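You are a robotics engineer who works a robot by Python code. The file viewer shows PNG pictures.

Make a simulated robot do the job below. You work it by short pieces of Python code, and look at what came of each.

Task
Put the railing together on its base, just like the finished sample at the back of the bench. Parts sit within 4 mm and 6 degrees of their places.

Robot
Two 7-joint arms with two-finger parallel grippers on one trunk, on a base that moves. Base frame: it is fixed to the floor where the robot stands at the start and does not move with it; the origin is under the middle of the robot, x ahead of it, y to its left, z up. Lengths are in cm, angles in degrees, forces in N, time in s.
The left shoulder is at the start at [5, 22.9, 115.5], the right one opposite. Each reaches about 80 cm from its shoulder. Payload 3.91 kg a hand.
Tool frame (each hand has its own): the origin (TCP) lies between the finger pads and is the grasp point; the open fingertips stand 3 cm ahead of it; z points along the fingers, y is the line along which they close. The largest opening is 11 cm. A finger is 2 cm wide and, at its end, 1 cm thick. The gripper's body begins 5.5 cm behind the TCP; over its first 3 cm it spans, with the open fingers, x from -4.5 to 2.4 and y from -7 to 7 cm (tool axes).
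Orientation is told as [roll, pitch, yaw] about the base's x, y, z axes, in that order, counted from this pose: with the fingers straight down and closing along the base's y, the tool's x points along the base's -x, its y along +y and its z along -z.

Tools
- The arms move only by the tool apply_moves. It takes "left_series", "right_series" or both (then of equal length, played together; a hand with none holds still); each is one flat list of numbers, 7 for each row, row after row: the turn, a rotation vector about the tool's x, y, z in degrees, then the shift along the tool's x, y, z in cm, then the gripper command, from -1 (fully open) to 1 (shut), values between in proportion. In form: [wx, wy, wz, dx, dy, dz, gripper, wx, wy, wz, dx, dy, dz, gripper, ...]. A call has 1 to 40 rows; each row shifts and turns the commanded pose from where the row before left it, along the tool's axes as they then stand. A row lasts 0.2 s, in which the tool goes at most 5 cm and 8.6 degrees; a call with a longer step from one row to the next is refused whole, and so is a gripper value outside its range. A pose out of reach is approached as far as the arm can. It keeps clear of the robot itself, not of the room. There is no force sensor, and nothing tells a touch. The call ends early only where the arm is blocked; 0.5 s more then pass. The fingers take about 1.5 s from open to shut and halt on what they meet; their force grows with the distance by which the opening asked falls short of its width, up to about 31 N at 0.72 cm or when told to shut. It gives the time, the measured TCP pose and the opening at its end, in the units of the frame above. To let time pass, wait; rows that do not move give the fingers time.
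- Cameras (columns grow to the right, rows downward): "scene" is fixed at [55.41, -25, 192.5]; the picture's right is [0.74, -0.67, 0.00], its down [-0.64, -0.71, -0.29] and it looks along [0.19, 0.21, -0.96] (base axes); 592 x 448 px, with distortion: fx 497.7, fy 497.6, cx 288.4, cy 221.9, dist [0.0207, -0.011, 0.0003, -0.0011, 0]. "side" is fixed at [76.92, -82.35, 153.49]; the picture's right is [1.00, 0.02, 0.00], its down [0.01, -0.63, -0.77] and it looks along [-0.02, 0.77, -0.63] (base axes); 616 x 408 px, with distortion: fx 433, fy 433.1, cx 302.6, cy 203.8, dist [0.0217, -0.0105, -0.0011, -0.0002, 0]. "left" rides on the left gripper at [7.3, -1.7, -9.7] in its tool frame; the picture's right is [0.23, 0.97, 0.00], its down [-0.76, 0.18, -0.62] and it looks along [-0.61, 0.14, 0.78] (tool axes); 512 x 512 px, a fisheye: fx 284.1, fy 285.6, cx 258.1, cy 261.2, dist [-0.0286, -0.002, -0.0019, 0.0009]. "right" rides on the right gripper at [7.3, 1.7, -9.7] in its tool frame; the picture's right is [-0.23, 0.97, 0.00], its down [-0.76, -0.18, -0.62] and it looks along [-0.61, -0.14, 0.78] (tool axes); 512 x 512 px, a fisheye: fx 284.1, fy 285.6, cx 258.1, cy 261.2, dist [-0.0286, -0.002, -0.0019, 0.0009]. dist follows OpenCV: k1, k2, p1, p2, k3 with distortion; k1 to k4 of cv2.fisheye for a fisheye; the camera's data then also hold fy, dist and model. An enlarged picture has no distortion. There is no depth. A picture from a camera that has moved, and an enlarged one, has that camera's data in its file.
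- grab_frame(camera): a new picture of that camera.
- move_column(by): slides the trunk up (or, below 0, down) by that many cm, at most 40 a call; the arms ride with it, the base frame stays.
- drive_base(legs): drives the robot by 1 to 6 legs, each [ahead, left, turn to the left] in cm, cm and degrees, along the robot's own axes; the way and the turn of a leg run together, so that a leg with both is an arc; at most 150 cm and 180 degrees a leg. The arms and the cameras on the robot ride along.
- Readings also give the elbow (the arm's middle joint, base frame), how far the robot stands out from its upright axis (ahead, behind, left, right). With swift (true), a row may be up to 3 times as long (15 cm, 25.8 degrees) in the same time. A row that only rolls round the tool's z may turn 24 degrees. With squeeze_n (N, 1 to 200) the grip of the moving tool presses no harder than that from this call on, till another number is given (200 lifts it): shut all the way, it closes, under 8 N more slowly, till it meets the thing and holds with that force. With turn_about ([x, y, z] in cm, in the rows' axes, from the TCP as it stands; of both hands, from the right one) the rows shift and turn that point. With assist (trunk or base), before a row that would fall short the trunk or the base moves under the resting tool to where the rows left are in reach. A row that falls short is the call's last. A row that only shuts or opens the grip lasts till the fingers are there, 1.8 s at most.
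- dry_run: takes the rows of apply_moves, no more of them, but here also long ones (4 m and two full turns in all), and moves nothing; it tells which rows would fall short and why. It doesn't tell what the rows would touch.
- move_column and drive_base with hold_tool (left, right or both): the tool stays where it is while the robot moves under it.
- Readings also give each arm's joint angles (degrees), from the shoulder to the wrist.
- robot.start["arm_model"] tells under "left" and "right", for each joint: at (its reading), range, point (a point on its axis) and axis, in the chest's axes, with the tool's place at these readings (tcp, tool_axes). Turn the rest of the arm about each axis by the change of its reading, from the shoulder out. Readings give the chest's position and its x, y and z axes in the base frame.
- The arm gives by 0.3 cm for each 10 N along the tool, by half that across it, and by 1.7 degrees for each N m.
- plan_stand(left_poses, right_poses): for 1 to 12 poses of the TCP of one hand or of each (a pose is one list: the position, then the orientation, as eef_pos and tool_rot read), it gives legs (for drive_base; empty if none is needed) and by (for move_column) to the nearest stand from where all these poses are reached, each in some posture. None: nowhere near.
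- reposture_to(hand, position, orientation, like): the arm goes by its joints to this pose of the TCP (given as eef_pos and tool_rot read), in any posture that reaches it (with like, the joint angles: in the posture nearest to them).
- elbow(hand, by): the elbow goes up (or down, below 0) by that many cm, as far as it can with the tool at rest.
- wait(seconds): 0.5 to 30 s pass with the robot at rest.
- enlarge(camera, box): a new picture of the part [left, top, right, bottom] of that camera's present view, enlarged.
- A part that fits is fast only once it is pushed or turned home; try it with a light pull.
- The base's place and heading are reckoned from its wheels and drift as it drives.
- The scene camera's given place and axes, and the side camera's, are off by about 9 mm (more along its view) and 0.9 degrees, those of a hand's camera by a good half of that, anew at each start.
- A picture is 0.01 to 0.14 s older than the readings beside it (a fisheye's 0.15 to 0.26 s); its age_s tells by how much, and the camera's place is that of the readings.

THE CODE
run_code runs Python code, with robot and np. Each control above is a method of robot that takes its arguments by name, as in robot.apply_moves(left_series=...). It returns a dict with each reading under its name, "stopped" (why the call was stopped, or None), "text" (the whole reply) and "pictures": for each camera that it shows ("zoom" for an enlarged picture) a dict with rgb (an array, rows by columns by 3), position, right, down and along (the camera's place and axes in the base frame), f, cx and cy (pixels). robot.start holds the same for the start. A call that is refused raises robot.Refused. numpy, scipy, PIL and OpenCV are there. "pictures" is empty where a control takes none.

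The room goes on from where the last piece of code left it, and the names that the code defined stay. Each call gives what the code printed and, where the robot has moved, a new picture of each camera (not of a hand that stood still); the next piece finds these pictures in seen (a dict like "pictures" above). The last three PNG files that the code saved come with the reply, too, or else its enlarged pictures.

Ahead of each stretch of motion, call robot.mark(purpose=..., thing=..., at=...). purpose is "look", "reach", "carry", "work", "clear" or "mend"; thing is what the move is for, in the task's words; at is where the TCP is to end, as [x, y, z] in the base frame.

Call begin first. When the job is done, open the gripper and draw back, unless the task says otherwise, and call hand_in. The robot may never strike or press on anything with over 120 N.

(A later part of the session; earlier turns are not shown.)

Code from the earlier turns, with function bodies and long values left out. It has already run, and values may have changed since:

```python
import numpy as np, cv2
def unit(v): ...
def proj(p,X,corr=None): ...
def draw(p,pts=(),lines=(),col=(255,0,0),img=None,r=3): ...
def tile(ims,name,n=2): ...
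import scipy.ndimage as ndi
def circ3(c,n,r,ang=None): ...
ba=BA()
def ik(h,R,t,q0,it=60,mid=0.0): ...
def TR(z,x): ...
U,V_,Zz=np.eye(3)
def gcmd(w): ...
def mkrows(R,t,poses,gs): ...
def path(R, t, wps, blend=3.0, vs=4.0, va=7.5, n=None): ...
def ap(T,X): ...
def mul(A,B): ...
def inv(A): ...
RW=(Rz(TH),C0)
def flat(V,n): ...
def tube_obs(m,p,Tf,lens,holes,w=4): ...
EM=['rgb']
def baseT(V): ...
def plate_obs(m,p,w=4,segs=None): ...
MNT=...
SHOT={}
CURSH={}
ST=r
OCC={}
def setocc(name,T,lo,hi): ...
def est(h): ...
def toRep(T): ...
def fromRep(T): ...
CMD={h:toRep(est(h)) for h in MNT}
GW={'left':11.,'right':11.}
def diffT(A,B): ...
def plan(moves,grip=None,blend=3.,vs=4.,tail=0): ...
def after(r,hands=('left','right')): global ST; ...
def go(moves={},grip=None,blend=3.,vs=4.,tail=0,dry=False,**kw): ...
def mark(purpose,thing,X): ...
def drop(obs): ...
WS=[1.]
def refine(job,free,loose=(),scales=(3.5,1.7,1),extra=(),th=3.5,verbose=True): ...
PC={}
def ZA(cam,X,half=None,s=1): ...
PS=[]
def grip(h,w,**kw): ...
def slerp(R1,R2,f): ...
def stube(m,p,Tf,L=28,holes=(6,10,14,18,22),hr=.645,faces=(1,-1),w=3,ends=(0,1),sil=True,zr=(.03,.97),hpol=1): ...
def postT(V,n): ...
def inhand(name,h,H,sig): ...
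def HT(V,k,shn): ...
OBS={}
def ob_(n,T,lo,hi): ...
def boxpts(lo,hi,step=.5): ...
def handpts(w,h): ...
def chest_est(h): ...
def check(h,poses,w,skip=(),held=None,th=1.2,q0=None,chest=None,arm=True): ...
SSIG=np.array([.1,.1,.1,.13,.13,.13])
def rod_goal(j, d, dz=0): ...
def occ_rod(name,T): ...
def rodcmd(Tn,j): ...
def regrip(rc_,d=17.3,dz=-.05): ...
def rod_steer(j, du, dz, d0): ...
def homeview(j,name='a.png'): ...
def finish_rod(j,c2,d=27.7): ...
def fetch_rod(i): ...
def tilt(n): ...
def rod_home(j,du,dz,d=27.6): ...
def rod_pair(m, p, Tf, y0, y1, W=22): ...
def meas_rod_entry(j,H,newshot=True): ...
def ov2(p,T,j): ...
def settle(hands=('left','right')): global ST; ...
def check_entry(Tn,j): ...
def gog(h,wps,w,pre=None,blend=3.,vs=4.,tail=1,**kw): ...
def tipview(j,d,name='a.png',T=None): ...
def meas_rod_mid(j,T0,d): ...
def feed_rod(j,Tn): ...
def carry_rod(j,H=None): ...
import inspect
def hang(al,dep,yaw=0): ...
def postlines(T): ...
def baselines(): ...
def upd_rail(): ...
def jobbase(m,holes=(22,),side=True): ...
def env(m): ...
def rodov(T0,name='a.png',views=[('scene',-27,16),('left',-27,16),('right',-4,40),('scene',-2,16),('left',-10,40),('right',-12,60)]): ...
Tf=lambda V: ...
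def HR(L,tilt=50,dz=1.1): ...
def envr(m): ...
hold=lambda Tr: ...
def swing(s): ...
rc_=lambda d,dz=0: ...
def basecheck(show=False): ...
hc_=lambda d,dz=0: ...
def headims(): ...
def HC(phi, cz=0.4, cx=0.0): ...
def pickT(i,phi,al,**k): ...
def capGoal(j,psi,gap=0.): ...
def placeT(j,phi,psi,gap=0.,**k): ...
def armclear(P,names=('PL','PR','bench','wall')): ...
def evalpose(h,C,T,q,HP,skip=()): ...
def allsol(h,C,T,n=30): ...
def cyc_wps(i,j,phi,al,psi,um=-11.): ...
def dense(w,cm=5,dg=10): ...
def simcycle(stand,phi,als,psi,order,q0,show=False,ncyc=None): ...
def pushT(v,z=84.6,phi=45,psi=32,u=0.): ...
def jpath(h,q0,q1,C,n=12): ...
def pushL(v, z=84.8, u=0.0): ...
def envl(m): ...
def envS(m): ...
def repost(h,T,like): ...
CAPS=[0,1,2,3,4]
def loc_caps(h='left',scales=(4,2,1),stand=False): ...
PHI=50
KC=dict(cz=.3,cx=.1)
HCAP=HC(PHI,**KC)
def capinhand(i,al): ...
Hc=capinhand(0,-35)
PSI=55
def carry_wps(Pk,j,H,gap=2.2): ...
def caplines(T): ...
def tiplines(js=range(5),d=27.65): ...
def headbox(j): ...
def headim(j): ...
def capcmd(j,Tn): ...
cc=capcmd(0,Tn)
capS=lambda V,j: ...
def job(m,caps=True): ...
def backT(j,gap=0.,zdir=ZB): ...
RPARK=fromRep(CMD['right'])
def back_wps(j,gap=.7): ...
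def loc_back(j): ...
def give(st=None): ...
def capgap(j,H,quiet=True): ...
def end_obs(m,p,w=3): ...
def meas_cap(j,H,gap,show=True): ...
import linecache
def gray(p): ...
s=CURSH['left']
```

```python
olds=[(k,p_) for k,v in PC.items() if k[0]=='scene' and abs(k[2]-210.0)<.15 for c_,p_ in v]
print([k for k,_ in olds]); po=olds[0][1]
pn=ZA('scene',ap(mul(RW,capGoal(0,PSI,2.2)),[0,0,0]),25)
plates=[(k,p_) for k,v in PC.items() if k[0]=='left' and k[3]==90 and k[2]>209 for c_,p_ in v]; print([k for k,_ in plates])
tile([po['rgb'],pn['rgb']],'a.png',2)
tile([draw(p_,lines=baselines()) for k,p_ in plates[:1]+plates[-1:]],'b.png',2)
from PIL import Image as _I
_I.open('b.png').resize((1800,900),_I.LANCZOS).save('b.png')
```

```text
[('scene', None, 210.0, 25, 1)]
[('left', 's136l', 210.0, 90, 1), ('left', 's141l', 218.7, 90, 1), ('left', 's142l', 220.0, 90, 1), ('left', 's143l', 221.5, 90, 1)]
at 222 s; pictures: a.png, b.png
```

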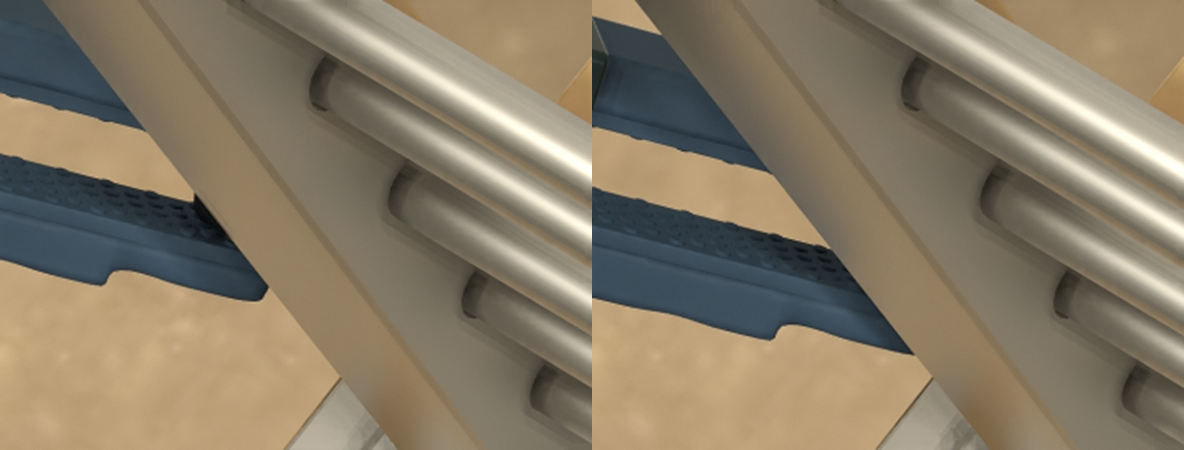

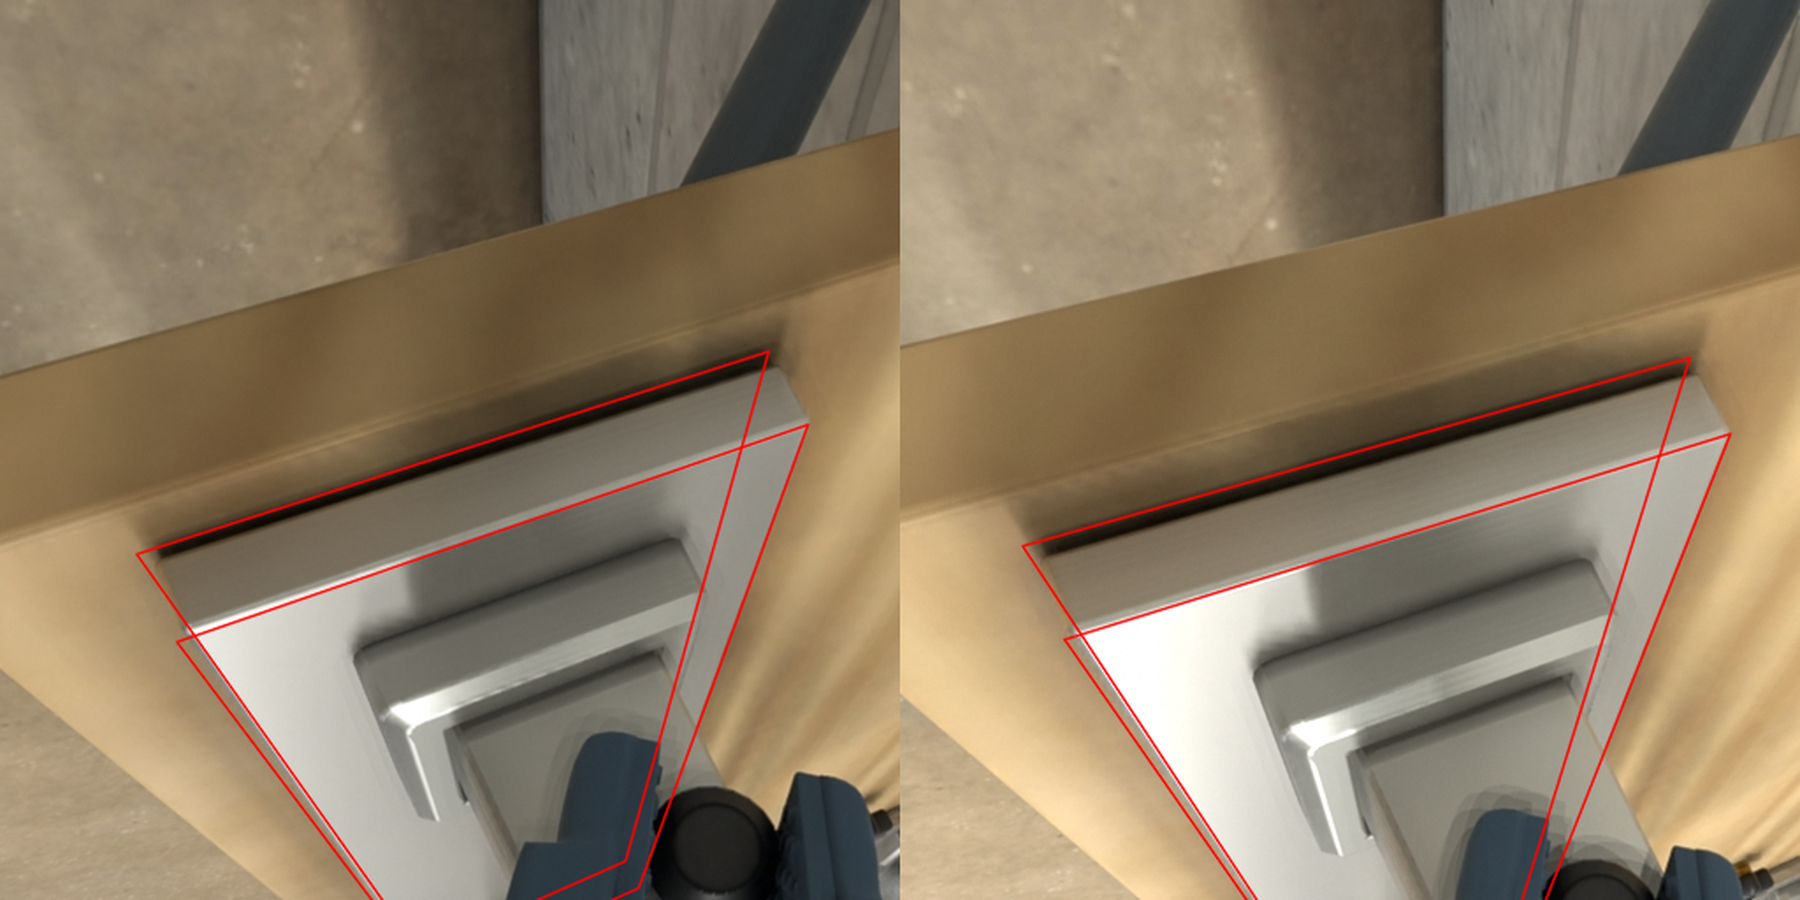

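```python
def plan2(spec,tail=0):
    # spec: h -> dict(w=waypoints,delay=rows,grip=[(row,w)],blend)
    P={}
    for h,s in spec.items():
        ps=path(*CMD[h],[toRep(w[:2])+tuple(w[2:]) for w in s['w']],s.get('blend',3.),s.get('vs',4.)); P[h]=[CMD[h]]*s.get('delay',0)+list(ps)
    N=max(len(p) for p in P.values())+tail; out={}
    for h,s in spec.items():
        ps=P[h]+[P[h][-1]]*(N-len(P[h])); g=[GW[h]]*N
        for r0,w in s.get('grip',[]): g[r0:]=[w]*len(g[r0:])
        out[h]=(mkrows(*CMD[h],ps,[gcmd(x) for x in g]),ps,g)
    return out
def armsim(pl):
    C=chest_est('left'); pts={}; N=len(next(iter(pl.values()))[1])
    for h in MNT:
        q=np.array(SHOT[CURSH[h]]['q'],float); L=[]
        for i in range(N):
            T=fromRep(pl[h][1][i] if h in pl else CMD[h]); q,e,P=ik(h,*mul(inv(C),T),q,it=14,mid=.15); P=ap(C,P)
            L.append((np.linspace(P[3],P[5],8),ap(T,handpts(pl[h][2][i] if h in pl else GW[h],h)[::9])))
        pts[h]=L
    from scipy.spatial.distance import cdist
    d=[min(cdist(a[0],b[0]).min()-10,cdist(a[0],b[1]).min()-5,cdist(a[1],b[0]).min()-5,cdist(a[1],b[1]).min()) for a,b in zip(pts['left'],pts['right'])]
    print('arm-arm min %.1f at row %d of %d'%(min(d),int(np.argmin(d)),N)); return min(d)
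def go2(spec,tail=0,dry=False,close=None,held={},skip=(),th=1.2,**kw):
    pl=plan2(spec,tail)
    for h in pl: check(h,[fromRep(T) for T in pl[h][1]],max(pl[h][2][len(pl[h][2])//2:]),held=held.get(h),skip=skip,th=th)
    dm=armsim(pl); rows={h:pl[h][0] for h in pl}; fin={h:pl[h][2][-1] for h in pl}
    if close:
        for h in pl: fin[h]=close.get(h,fin[h]); rows[h]=np.vstack([rows[h],[0,0,0,0,0,0,gcmd(fin[h])]])
    ser={h+'_series':[float(x) for x in rows[h].ravel()] for h in pl}; d=robot.dry_run(**ser)
    if dry or d['text']!='every row is in reach' or dm<2: print('DRY',d['text']); return None
    r=robot.apply_moves(**ser,**kw)
    for h in pl: CMD[h]=pl[h][1][-1]; GW[h]=fin[h]
    after(r,[h for h in MNT if h in pl]); return r
def capin(j): ob_('capin%d'%j,rod_goal(j,27.65),(-.93,-1.65,-.93),(.93,.5,.93))
capin(0)
ALS={1:-35,2:-35,3:-30,4:-12}
def fetch_spec(i):
    nl=fromRep(CMD['left']); nr=fromRep(CMD['right']); Pk=pickT(i,PHI,ALS[i],**KC); zt=Pk[0][:,2]; zmid=max(91,nl[1][2]-2)
    Lw=[(nl[0],nl[1]+[-.3,2.8,.3],2.),(nl[0],nl[1]+[-5,4,1.5]),(slerp(Pk[0],nl[0],.8),np.array([-11,14.,zmid])),(slerp(Pk[0],nl[0],.15),np.array([-10.,min(-16,Pk[1][1]+10),max(90,zmid-5)])),(Pk[0],Pk[1]-zt*2+[0,0,2.5]),Pk+(1.3,)]
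    Rw=[(nr[0],nr[1]+[-.5,-4,.8],2.5),(slerp(RPARK[0],nr[0],.6),np.array([-3.5,-31,(nr[1][2]+RPARK[1][2])/2])),RPARK]
    return {'left':dict(w=Lw,grip=[(4,3.2)],blend=2.5),'right':dict(w=Rw)},Pk
sp,Pk=fetch_spec(1); go2(sp,tail=2,dry=True)
```

```text
left N 26 close: {('rodin0', 'hand'): (0.73, 0), ('capin0', 'hand'): (0.26, 0), ('C1', 'hand'): (0.42, 25), ('bench', 'hand'): (0.28, 25)} | ik err 0.0 margin 17 q [64, 2, -93, 73, 24, -45, -120] elbow [-21.   3. 102.]
right N 26 close: {('headin0', 'hand'): (0.72, 0)} | ik err 0.0 margin 26 q [61, 87, -74, 118, -71, 12, -27] elbow [-45. -72. 114.]
arm-arm min 15.5 at row 21 of 26
DRY every row is in reach
at 222 s; pictures: scene, side
```

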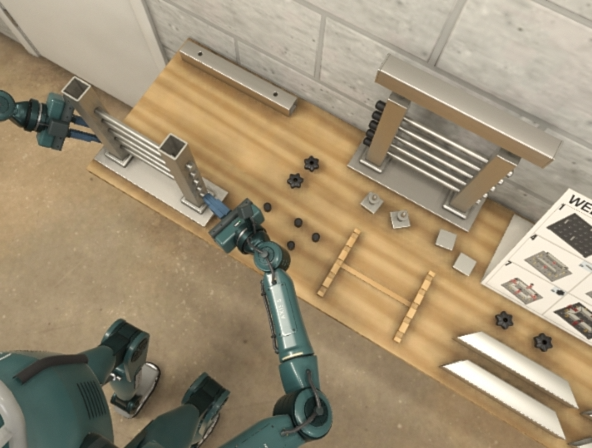

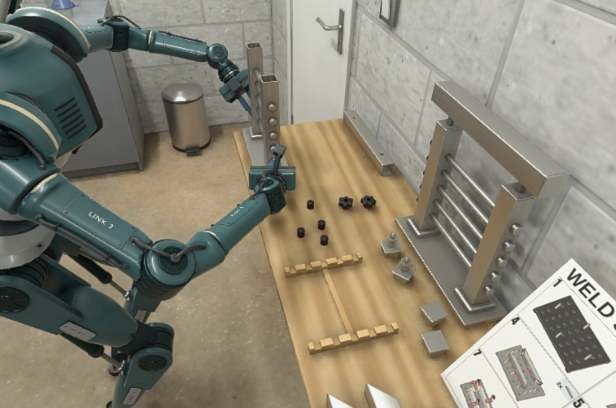

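```python
RPARK=(TR(unit(np.array([.45,.85,-.27])),Zz),np.array([-5.,-43,103.]))
mark('clear','cap',cc(3)[1])
gog('left',[cc(.15)+(.3,)],2.6)
sp,Pk=fetch_spec(1); mark('reach','cap',Pk[1])
go2(sp,tail=2)
m=loc_caps(); print(diffT(Pk,est('left'))); tile([m.img(p) for p in PS[:3]],'a.png',3); drop(m.new)
Hc=capinhand(1,ALS[1]); print(diffT(HCAP,Hc))
```

```text
t 222.8 stopped None chest z 115.35
  left [-1.01 17.83 88.62] act-cmd [ 0.   -0.03  0.03  0.24 -0.02  0.04] w 2.63 q [53, 70, -67, 81, 128, -46, -118] elb [-38.  33. 108.]
left N 26 close: {('rodin0', 'hand'): (0.73, 0), ('capin0', 'hand'): (0.26, 0), ('C1', 'hand'): (0.42, 25), ('bench', 'hand'): (0.28, 25)} | ik err 0.0 margin 17 q [64, 1, -93, 72, 23, -45, -120] elbow [-21.   3. 102.]
right N 26 close: {('headin0', 'hand'): (0.72, 0)} | ik err 0.0 margin 38 q [43, 76, -48, 106, -35, 38, -72] elbow [-41. -71. 109.]
arm-arm min 10.9 at row 20 of 26
t 228.1 stopped None chest z 115.59
  left [  0.94 -32.65  82.93] act-cmd [-0.01 -0.   -0.04  0.01  0.06 -0.05] w 3.25 q [63, 1, -92, 72, 23, -45, -120] elb [-21.   3. 101.]
  right [ -5.02 -42.99 102.98] act-cmd [-0.02  0.01 -0.02  0.08  0.02 -0.02] w 0.02 q [43, 76, -49, 106, -35, 37, -72] elb [-41. -71. 110.]
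cost 65.8 n 82 it 0
[-0.036 -0.163 -0.019  0.121 -0.002 -0.067]
[-0.023 -0.    -0.059 -0.013  0.068 -0.12 ]
at 228 s; pictures: scene, right, left, side, a.png
```

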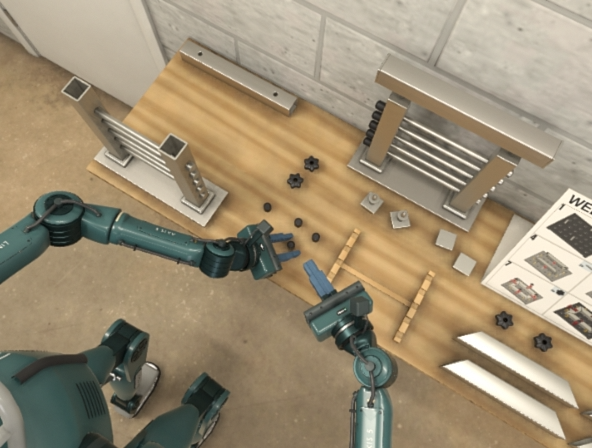

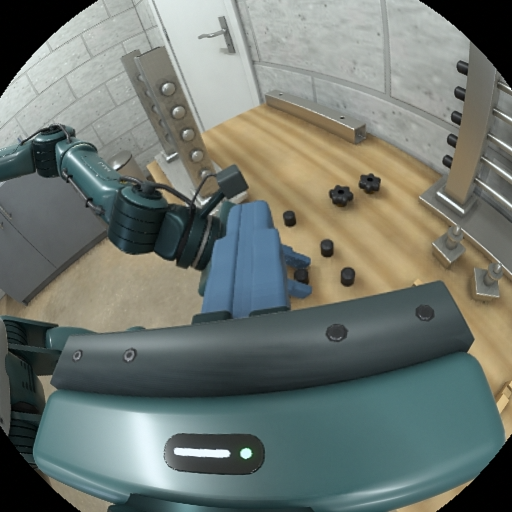

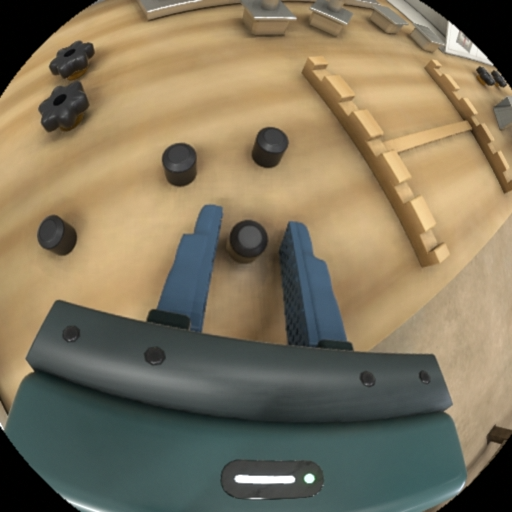

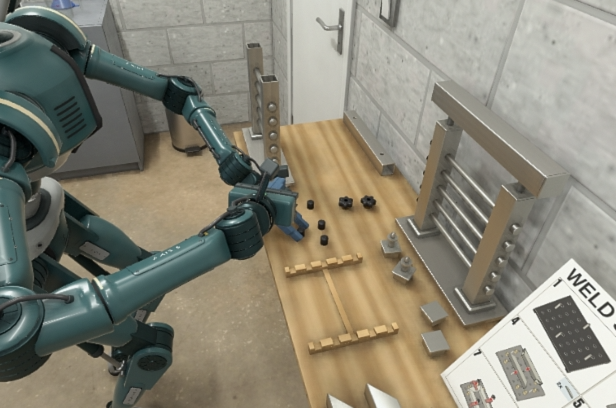

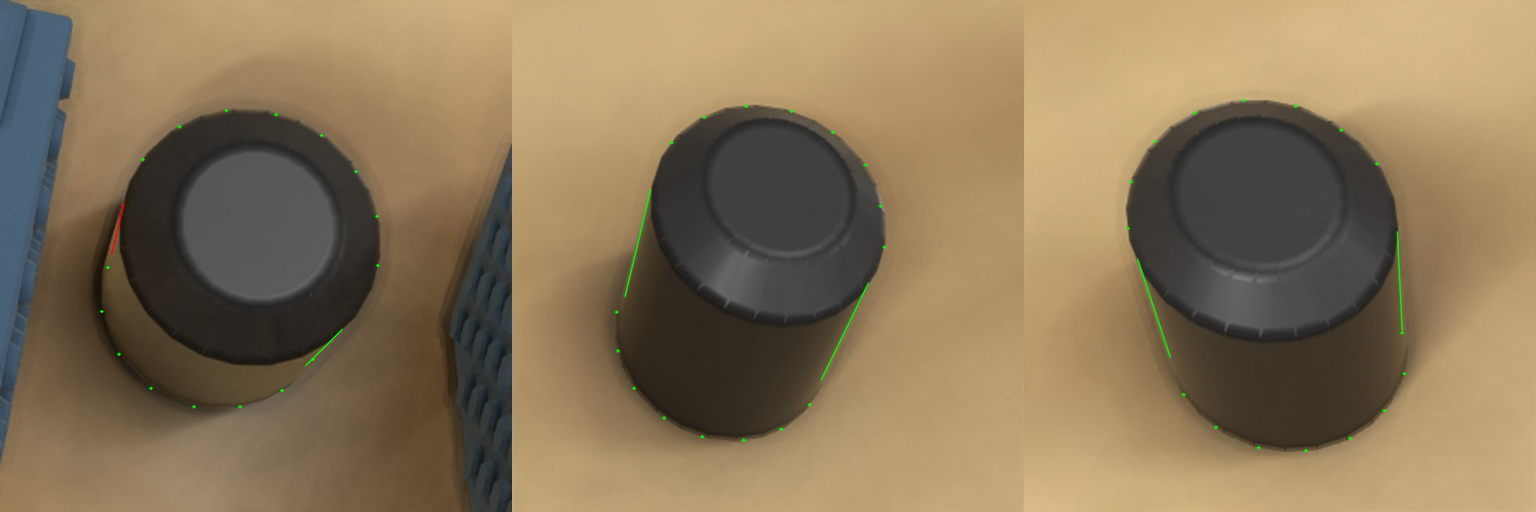

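```python
ba.add('cgap',np.full(5,.1),np.full(5,.5))
def capOn(V,i): return mul(postT(V,'PL'),(np.array([[1,0,0],[0,0,1],[0,-1,0.]]),np.array([0,2+V['cgap'][i],6+4*i-.06])))
def meas_cap(j,H,gap,show=True):
    s=CURSH['left']; kc=inhand('capH','left',H,(1.,1.,.01,.1,.1,.03)); Tf=lambda V:HT(V,kc,s)
    def job(m):
        PS[:]=[]; T=Tf(ba.v)
        p=ZA('left',ap(T,[0,0,1.5]),32)
        m.circ(p,lambda V:(ap(Tf(V),[0,0,1.8]),Tf(V)[0][:,2],.931),'capsh',w=3,pol=1,side=-1,px=1.5,n=36); PS.append(p)
        setocc('cap',T,(-.8,-.8,0),(.8,.8,2.1))
        for i in range(j): setocc('cap%d'%i,capOn(ba.v,i),(-.95,-.95,0),(.95,.95,2.1))
        Tp=postT(ba.v,'PL')
        for z in (1+4*j,9+4*j):
            p=ZA('left',ap(Tp,[0,2,z]),70); stube(m,p,lambda V:postT(V,'PL'),ends=(1,),holes=(),zr=(max(.06,(z-6)/28),min(.97,(z+4)/28))); PS.append(p)
        p=ZA('left',ap(baseT(ba.v),[0,15,1.4]),80); plate_obs(m,p,3); PS.append(p)
        p=ZA('left',ap(flat(ba.v,'rail'),[0,11,3.9]),60); tube_obs(m,p,lambda V:flat(V,'rail'),lambda V:V['rlen'],[(lambda V,j=j:j*V['hole'][2],lambda V:V['hole'][3]) for j in (-1,1)] if j>1 else [],3); PS.append(p)
        for k in [k for k in OCC if k.startswith('cap')]: OCC.pop(k)
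    m=refine(job,[s,kc],[s],scales=(3,1.7,1)); ba.show(s,kc); Tn=mul(inv(RW),Tf(ba.v))
    p=ZA('left',ap(Tf(ba.v),[0,0,-1]),45)
    ims=[m.img(p) for p in PS]+[draw(p,lines=caplines(Tf(ba.v)),img=draw(p,lines=[ap(postT(ba.v,'PL'),circ3([0,2,6+4*i],V_,.645)) for i in range(5)],col=(0,255,0)))]
    ims[1]=draw(PS[1],lines=[l for i in range(j) for l in caplines(capOn(ba.v,i))],img=ims[1])
    if show: tile(ims,'a.png',3)
    drop(m.new); print('cap - goal',diffT(capGoal(j,PSI,gap),Tn),'hand-cmd',diffT(fromRep(CMD['left']),est('left'))); return Tn
OFFL=np.array([-.08,0,.03])
def carry_cap(i,j,H,bgap=.45):
    grip('left',0); assert 1.6<ST['left_gripper_width']<2.0
    CAPS.remove(i); OBS.pop('C%d'%i); CB=ap(H,boxpts((-.9,-.9,0),(.9,.9,2.1),.5))
    Lw=carry_wps(fromRep(CMD['left']),j,H); Lw[-1]=(Lw[-1][0],Lw[-1][1]+OFFL,1.5)
    B=backT(j,4.5); Rw=[B,backT(j,bgap)+(1.3,)]
    mark('carry','cap',mul(capGoal(j,PSI,0),inv(H))[1])
    return go2({'left':dict(w=Lw),'right':dict(w=Rw,delay=10,blend=2.)},tail=2,held={'left':CB})
r=carry_cap(1,1,Hc)
if r: Tn=meas_cap(1,Hc,2.2); tile([headim(1)],'b.png',1)
```

```text
t 228.9 stopped None chest z 115.59
  left [  0.94 -32.65  82.93] act-cmd [-0.01 -0.01 -0.04  0.01  0.06 -0.05] w 1.79 q [63, 1, -92, 72, 23, -45, -120] elb [-21.   3. 101.]
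left N 24 close: {('bench', 'held'): (1.05, 0), ('rodin1', 'held'): (0.55, 21), ('rodin1', 'hand'): (0.83, 23)} | ik err 0.0 margin 17 q [48, 71, -54, 81, 124, -55, -115] elbow [-39.  33. 108.]
right N 24 close: {('headin1', 'hand'): (0.03, 23), ('PR', 'hand'): (0.94, 20), ('rodin1', 'hand'): (1.1, 20)} | ik err 0.0 margin 38 q [53, 29, -68, 83, -58, 31, -68] elbow [-26. -55.  99.]
arm-arm min 10.2 at row 1 of 24
t 233.8 stopped None chest z 115.6
  left [-1.04 19.82 92.59] act-cmd [-0.03 -0.05 -0.03  0.25 -0.15 -0.01] w 1.79 q [52, 71, -60, 81, 126, -53, -116] elb [-39.  33. 109.]
  right [ -0.56 -15.55  92.14] act-cmd [-0.    0.01  0.04  0.1  -0.01 -0.12] w 0.02 q [53, 30, -68, 84, -58, 30, -68] elb [-26. -55.  99.]
cost 8.6 n 28 it 0
s148l [ 0.186 -0.236  0.206  0.224  0.12  -0.149] +- [0.121 0.217 0.101 0.055 0.037 0.059]
capH_66 [ 0.073  0.245 -0.     0.038 -0.017  0.005] +- [0.96  0.955 0.01  0.027 0.026 0.03 ]
cap - goal [-0.029  0.112 -0.051  0.172 -0.197 -0.582] hand-cmd [ 0.03   0.106 -0.045  0.331 -0.197 -0.381]
at 234 s; pictures: scene, right, left, side, a.png, b.png
```

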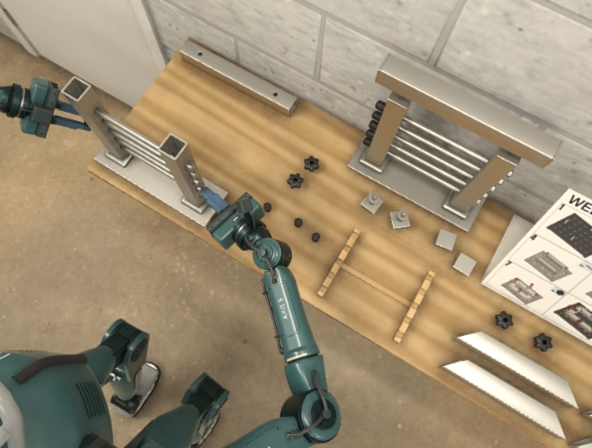

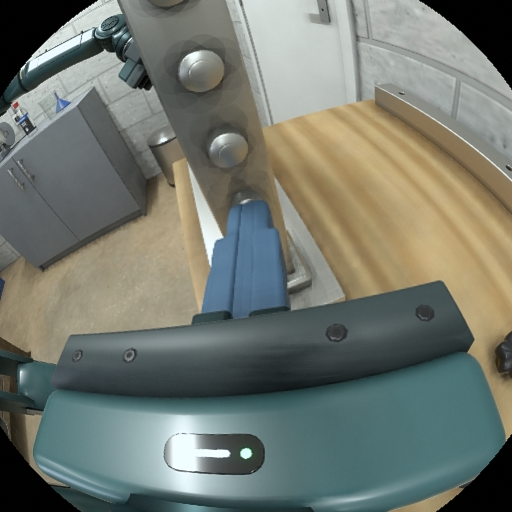

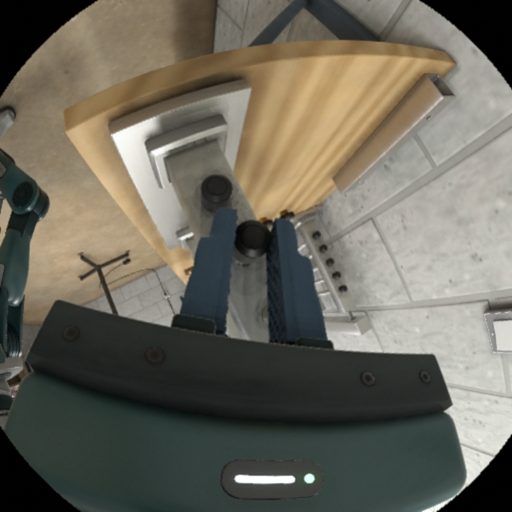

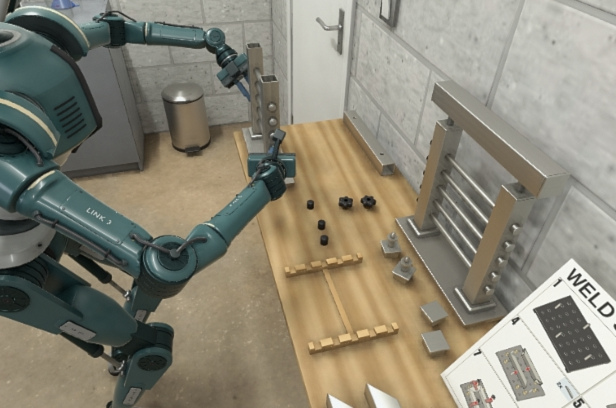

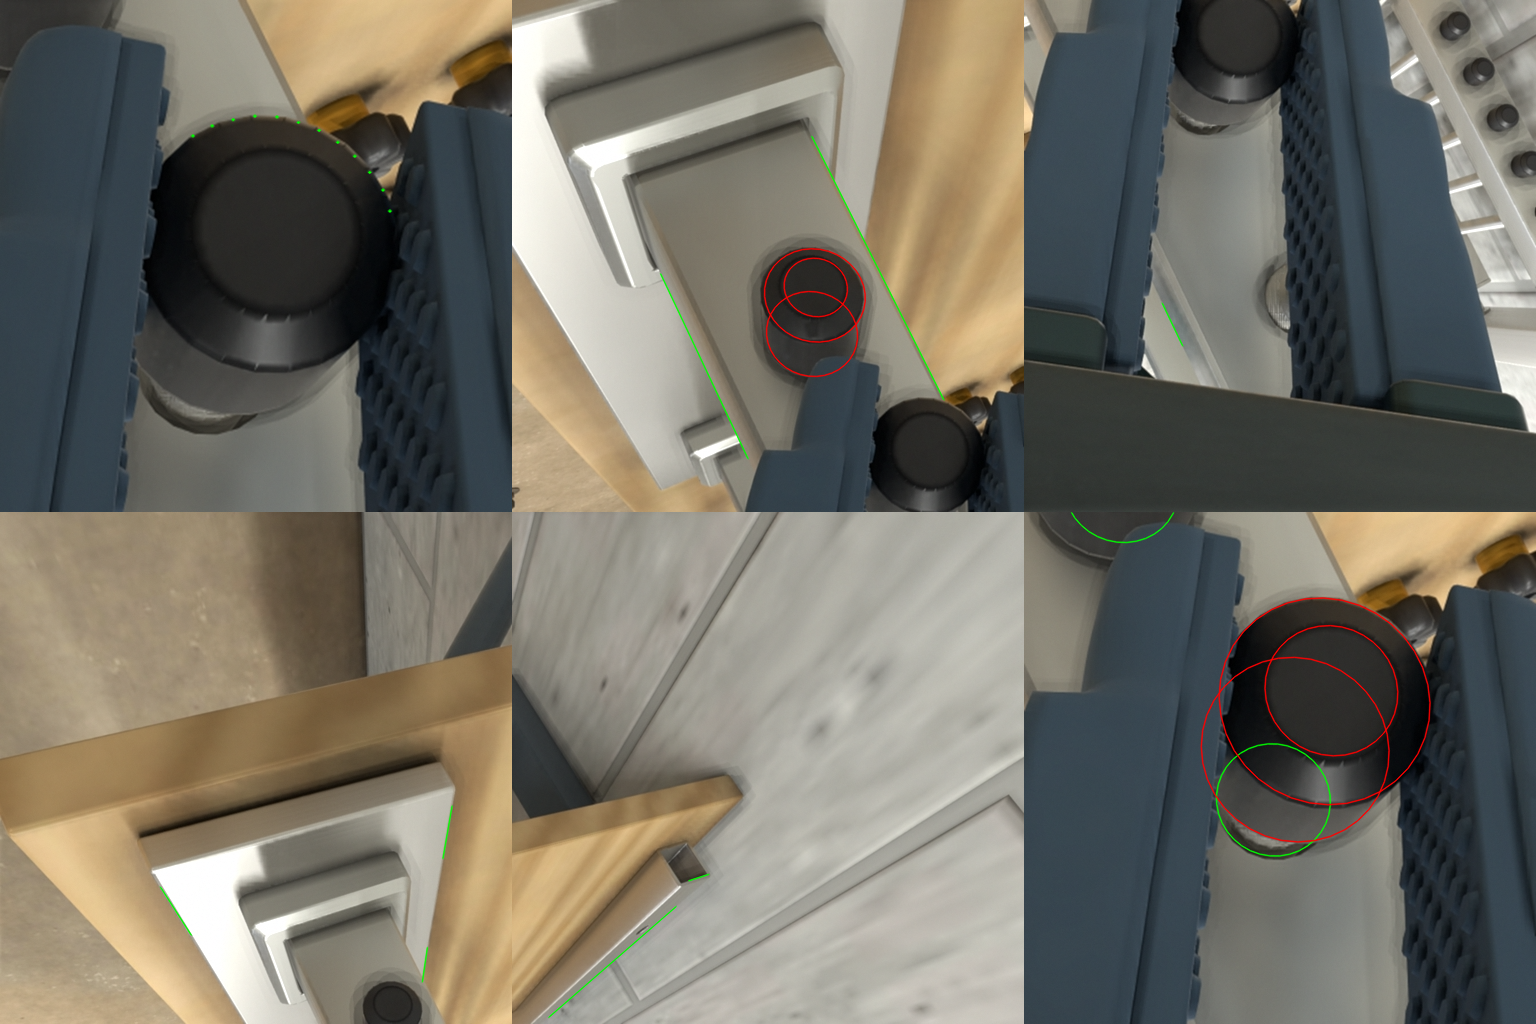

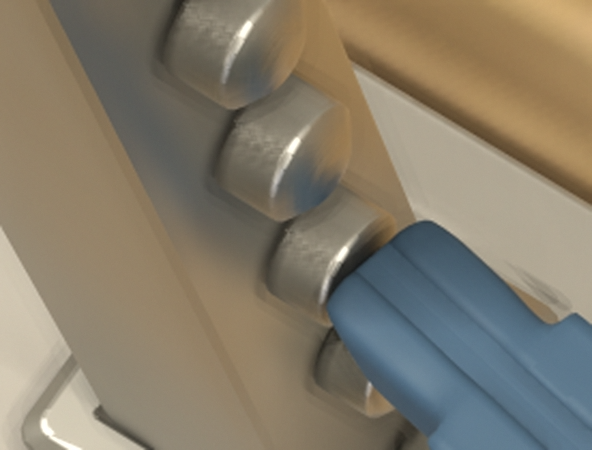

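```python
def fit_cap(j,Tn,H,press=-.35,bg=.05):
    cc=capcmd(j,Tn); mark('work','cap',cc(0)[1])
    go({'left':[cc(1.85)+(.25,),cc(.8)+(.3,)],'right':[backT(j,.22)+(.1,)]},blend=.1); g=give(); print(g)
    if g['left'][1]>.33: print('cap met resistance'); return cc
    go({'left':[cc(press)+(.25,)],'right':[backT(j,bg)+(.1,)]},tail=1); print('pressed',give()); ha=headim(j)
    go({'left':[cc(.45)+(.3,)]},tail=1); print('pulled',give())
    tile([ha,headim(j),ZA('scene',ap(mul(RW,capGoal(j,PSI,2.2)),[0,0,0]),25)['rgb']],'b.png',3); return cc
def fingerim(j): return ZA('scene',ap(mul(RW,capGoal(j,PSI,2.2)),[0,0,0]),25)
def travel(j,p0,p1,box=(40,150,250,330)):
    # how far the left fingers moved along the rod, by the scene camera
    def mask(p): I=p['rgb'].astype(float); return np.float32(np.clip((I[...,2]-I[...,0]+20)/50,0,1))
    a,b=mask(p0),mask(p1); X=mul(RW,capGoal(j,PSI,2.2))[1]+RW[0]@[-1,1,1]; d=proj(p0,X-RW[0][:,1])-proj(p0,X); H_,W_=a.shape; best=[]
    inside=cv2.erode(np.uint8(np.maximum.accumulate(a[:,::-1]>.5,axis=1)[:,::-1]),np.ones((5,5)))
    yy,xx=np.mgrid[:H_,:W_]; e0,e1=proj(p0,ap(postT(ba.v,'PL'),[[-2,2,0],[-2,2,28]])); side=((xx-e0[0])*(e1[1]-e0[1])-(yy-e0[1])*(e1[0]-e0[0])); side=side*np.sign(side[-1,0])/np.linalg.norm(e1-e0)>8
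    for s in np.arange(1.,2.8,.02):
        M=np.float32([[1,0,s*d[0]],[0,1,s*d[1]]]); aw=cv2.warpAffine(a,M,(W_,H_),borderValue=-1); ok=(aw>=0)&side&(xx>2.9*d[0])&(yy>2.9*d[1]); best.append((np.abs(aw-b)[ok].mean(),s))
    return round(min(best)[1],2)
f0=fingerim(1); cc=fit_cap(1,Tn,Hc); print('travel',travel(1,f0,fingerim(1)),'of',(Tn[1]-capGoal(1,PSI,0)[1])[1].round(2))
```

```text
t 235.5 stopped None chest z 115.61
  left [-0.99 18.34 92.62] act-cmd [ 0.01 -0.01  0.01 -0.11 -0.13 -0.07] w 1.79 q [52, 71, -60, 83, 126, -51, -113] elb [-39.  33. 109.]
  right [ -0.56 -15.34  92.12] act-cmd [ 0.   -0.02  0.02  0.14  0.   -0.18] w 0.02 q [53, 29, -68, 84, -58, 30, -68] elb [-26. -55.  99.]
{'left': [-0.08, -0.04, 0.07], 'right': [-0.04, -0.07, 0.01]}
t 237.3 stopped None chest z 115.61
  left [-0.96 17.3  92.6 ] act-cmd [ 0.03  0.11 -0.01  0.12 -0.11  0.04] w 1.79 q [52, 71, -61, 84, 124, -50, -111] elb [-39.  33. 109.]
  right [ -0.52 -15.24  92.08] act-cmd [ 0.04 -0.08 -0.02 -0.02  0.01 -0.14] w 0.02 q [53, 29, -68, 83, -58, 30, -68] elb [-26. -55.  99.]
pressed {'left': [0.03, 0.39, 0.03], 'right': [0.04, -0.31, -0.1]}
t 238.4 stopped None chest z 115.6
  left [-0.98 17.9  92.58] act-cmd [ 0.02 -0.1  -0.03 -0.11 -0.09 -0.17] w 1.79 q [52, 71, -60, 84, 125, -51, -112] elb [-39.  33. 109.]
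pulled {'left': [0.1, -0.21, -0.08], 'right': [0.04, -0.24, -0.08]}
travel 1.92 of 2.31
at 238 s; pictures: scene, left, side, b.png
```

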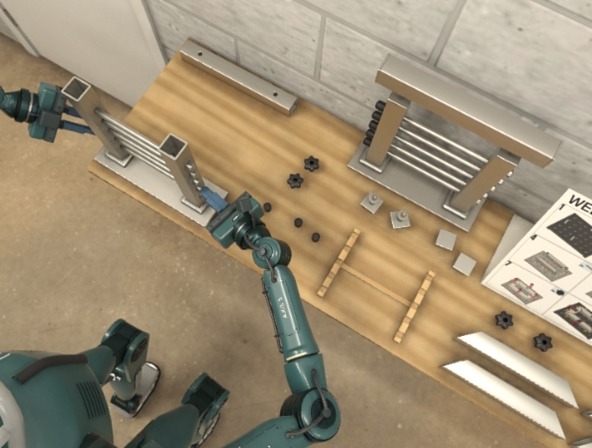

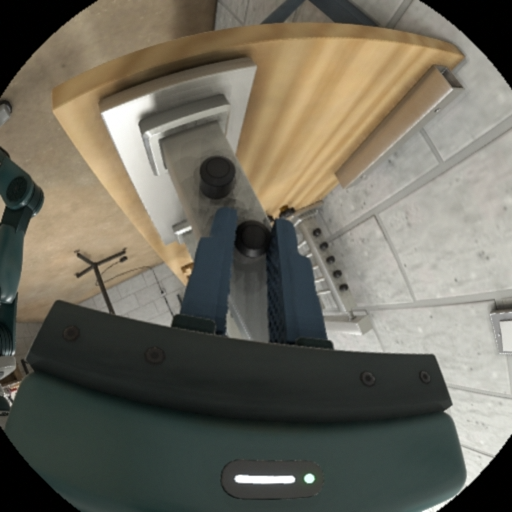

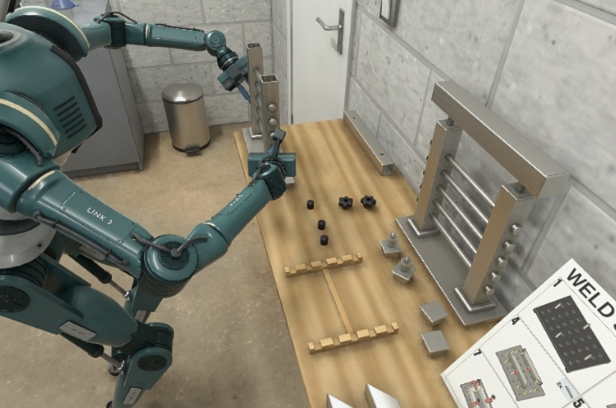

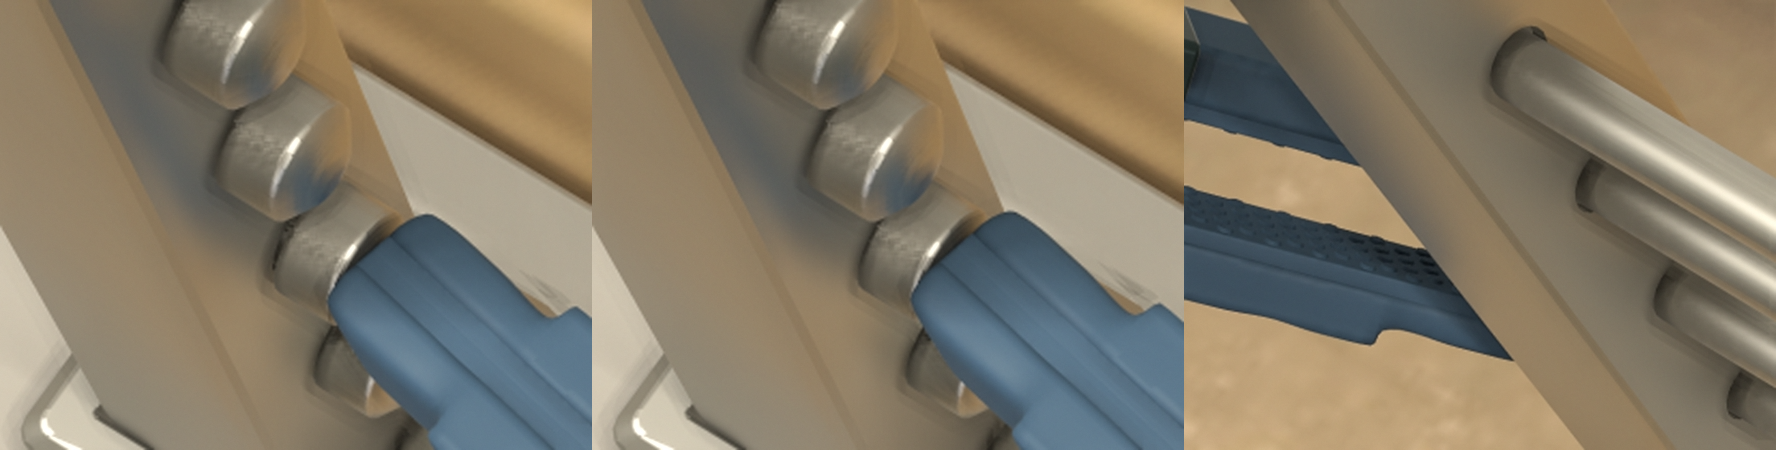

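```python
go({'left':[cc(-.55)+(.3,)],'right':[backT(1,-.45)+(.15,)]},tail=1); print('pressed',give(),'travel',travel(1,f0,fingerim(1))); ha=headim(1)
go({'left':[cc(.6)+(.35,)],'right':[backT(1,.3)+(.2,)]},tail=1); print('pulled',give(),'travel',travel(1,f0,fingerim(1)))
tile([ha,headim(1)],'b.png',2)
```

```text
t 239.7 stopped None chest z 115.6
  left [-1.06 17.65 92.64] act-cmd [-0.07  0.65  0.03  0.41 -0.27  0.43] w 1.79 q [52, 71, -60, 85, 124, -50, -111] elb [-39.  33. 109.]
  right [ -0.45 -15.4   92.1 ] act-cmd [ 0.11 -0.75 -0.   -0.19 -0.04 -0.15] w 0.02 q [53, 29, -69, 83, -58, 30, -67] elb [-26. -55.  99.]
pressed {'left': [-0.09, 0.62, 0.06], 'right': [0.08, -0.73, -0.08]} travel 2.06
t 241.1 stopped None chest z 115.26
  left [-0.95 18.05 92.57] act-cmd [ 0.05 -0.1  -0.03 -0.08 -0.14 -0.14] w 1.79 q [55, 72, -64, 84, 126, -50, -113] elb [-39.  34. 109.]
  right [ -0.55 -15.4   92.08] act-cmd [ 0.01  0.   -0.02  0.05 -0.03  0.08] w 0.02 q [53, 29, -68, 84, -58, 30, -67] elb [-26. -55.  99.]
pulled {'left': [0.11, -0.35, -0.11], 'right': [0.02, -0.02, -0.11]} travel 1.82
at 241 s; pictures: scene, side, b.png
```

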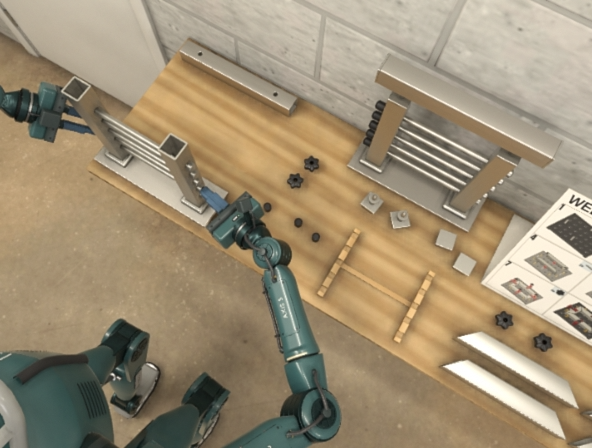

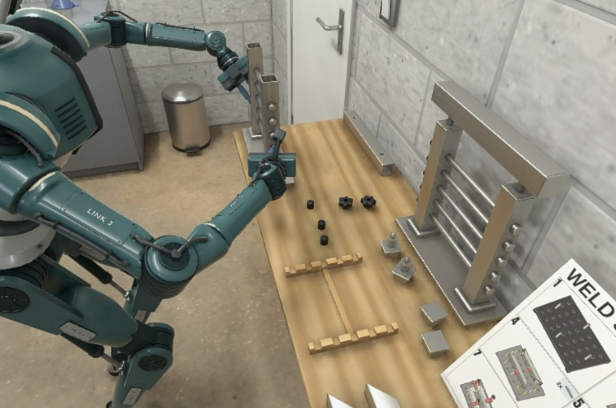

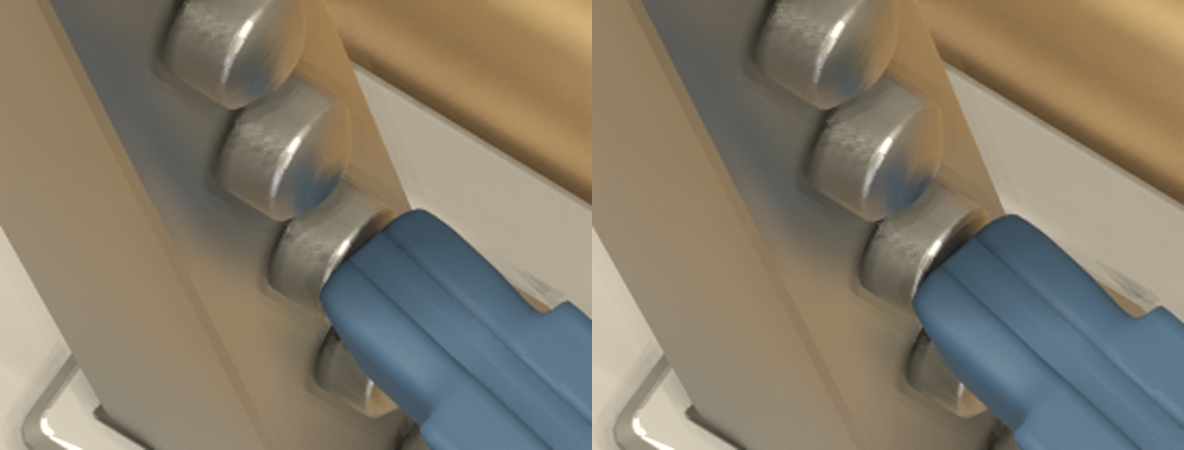

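```python
go({'left':[cc(.95)+(.3,)]},tail=1); print('pulled',give(),'travel',travel(1,f0,fingerim(1)))
tile([f0['rgb'],fingerim(1)['rgb'],headim(1)],'b.png',3)
```

```text
t 242.1 stopped None chest z 115.29
  left [-0.96 18.48 92.61] act-cmd [ 0.04 -0.01  0.   -0.08 -0.15 -0.03] w 1.79 q [55, 72, -64, 83, 127, -51, -114] elb [-39.  33. 109.]
pulled {'left': [0.13, 0.0, 0.07], 'right': [0.03, -0.02, -0.11]} travel 1.26
at 242 s; pictures: scene, left, side, b.png
```

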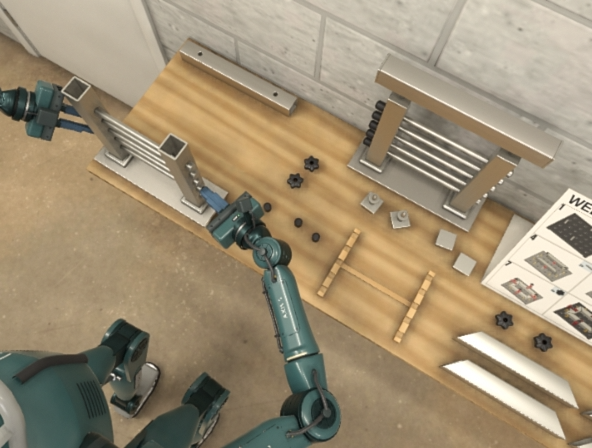

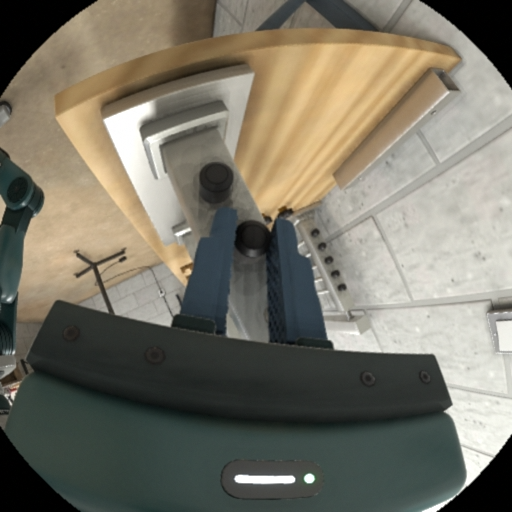

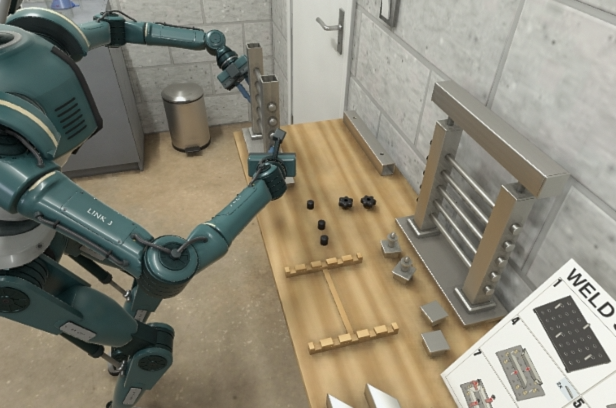

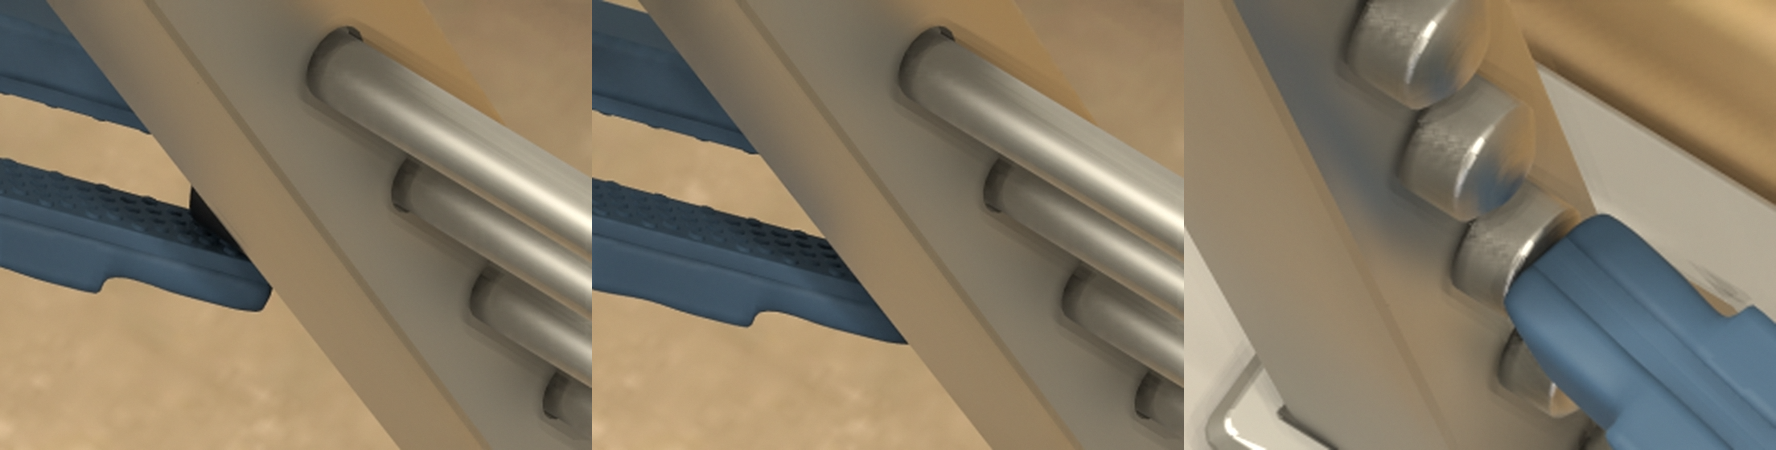

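```python
go({'left':[cc(.3)+(.35,),cc(-.55)+(.25,)],'right':[backT(1,-.4)+(.15,)]},blend=.1,tail=1); print('pressed',give(),'travel',travel(1,f0,fingerim(1))); ha=headim(1)
def release_cap(j,cc):
    mark('clear','cap',cc(3)[1])
    pl=plan({'left':[cc(.08)+(.3,)],'right':[backT(j,.25)+(.3,)]}); 
    ser={h+'_series':[float(x) for x in np.vstack([pl[h][0],[0,0,0,0,0,0,gcmd(w)]]).ravel()] for h,w in (('left',2.6),('right',0))}
    r=robot.apply_moves(**ser)
    for h in pl: CMD[h]=pl[h][1][-1]
    GW['left']=2.6; after(r); capin(j)
release_cap(1,cc)
def fetch_cap(i):
    sp,Pk=fetch_spec(i); mark('reach','cap',Pk[1])
    r=go2(sp,tail=2)
    if r is None: return
    m=loc_caps(); print(diffT(Pk,est('left'))); tile([m.img(p) for p in PS[:3]],'a.png',3); drop(m.new)
    H=capinhand(i,ALS[i]); print(diffT(HCAP,H)); return H
sp,Pk=fetch_spec(4); go2(sp,tail=2,dry=True,th=2.)
tile([ha,headim(1)],'b.png',2)
```

```text
t 243.8 stopped None chest z 115.29
  left [-0.97 17.69 92.53] act-cmd [ 0.02  0.69 -0.08  0.37 -0.15  0.47] w 1.79 q [55, 72, -64, 85, 125, -49, -111] elb [-39.  33. 109.]
  right [ -0.55 -15.37  92.04] act-cmd [ 0.02 -0.67 -0.07 -0.07 -0.02 -0.01] w 0.02 q [54, 29, -69, 84, -58, 30, -67] elb [-26. -55.  99.]
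pressed {'left': [-0.06, 0.79, -0.01], 'right': [0.02, -0.68, -0.12]} travel 2.16
t 245.1 stopped None chest z 115.29
  left [-1.   17.57 92.6 ] act-cmd [-0.01 -0.06 -0.    0.1  -0.22  0.06] w 2.61 q [55, 72, -64, 85, 125, -49, -112] elb [-39.  33. 109.]
  right [ -0.58 -15.38  92.11] act-cmd [-0.02 -0.03  0.01  0.07 -0.03  0.03] w 0.02 q [53, 29, -68, 84, -58, 30, -67] elb [-26. -55.  99.]
left N 25 close: {('PL', 'hand'): (1.12, 0), ('rodin0', 'hand'): (1.58, 0), ('rodin1', 'hand'): (0.75, 0), ('rodin2', 'hand'): (1.14, 0), ('capin0', 'hand'): (0.89, 0), ('capin1', 'hand'): (0.28, 0), ('C4', 'hand'): (0.6, 24), ('bench', 'hand'): (0.28, 24)} | ik err 0.0 margin 14 q [62, 6, -89, 73, 16, -58, -106] elbow [-21.   6. 101.]
right N 25 close: {('PR', 'hand'): (1.75, 0), ('rodin1', 'hand'): (1.94, 0), ('headin1', 'hand'): (0.85, 0)} | ik err 0.0 margin 38 q [42, 75, -47, 106, -36, 38, -71] elbow [-41. -71. 109.]
arm-arm min 15.2 at row 18 of 25
DRY every row is in reach
at 245 s; pictures: scene, left, side, b.png
```

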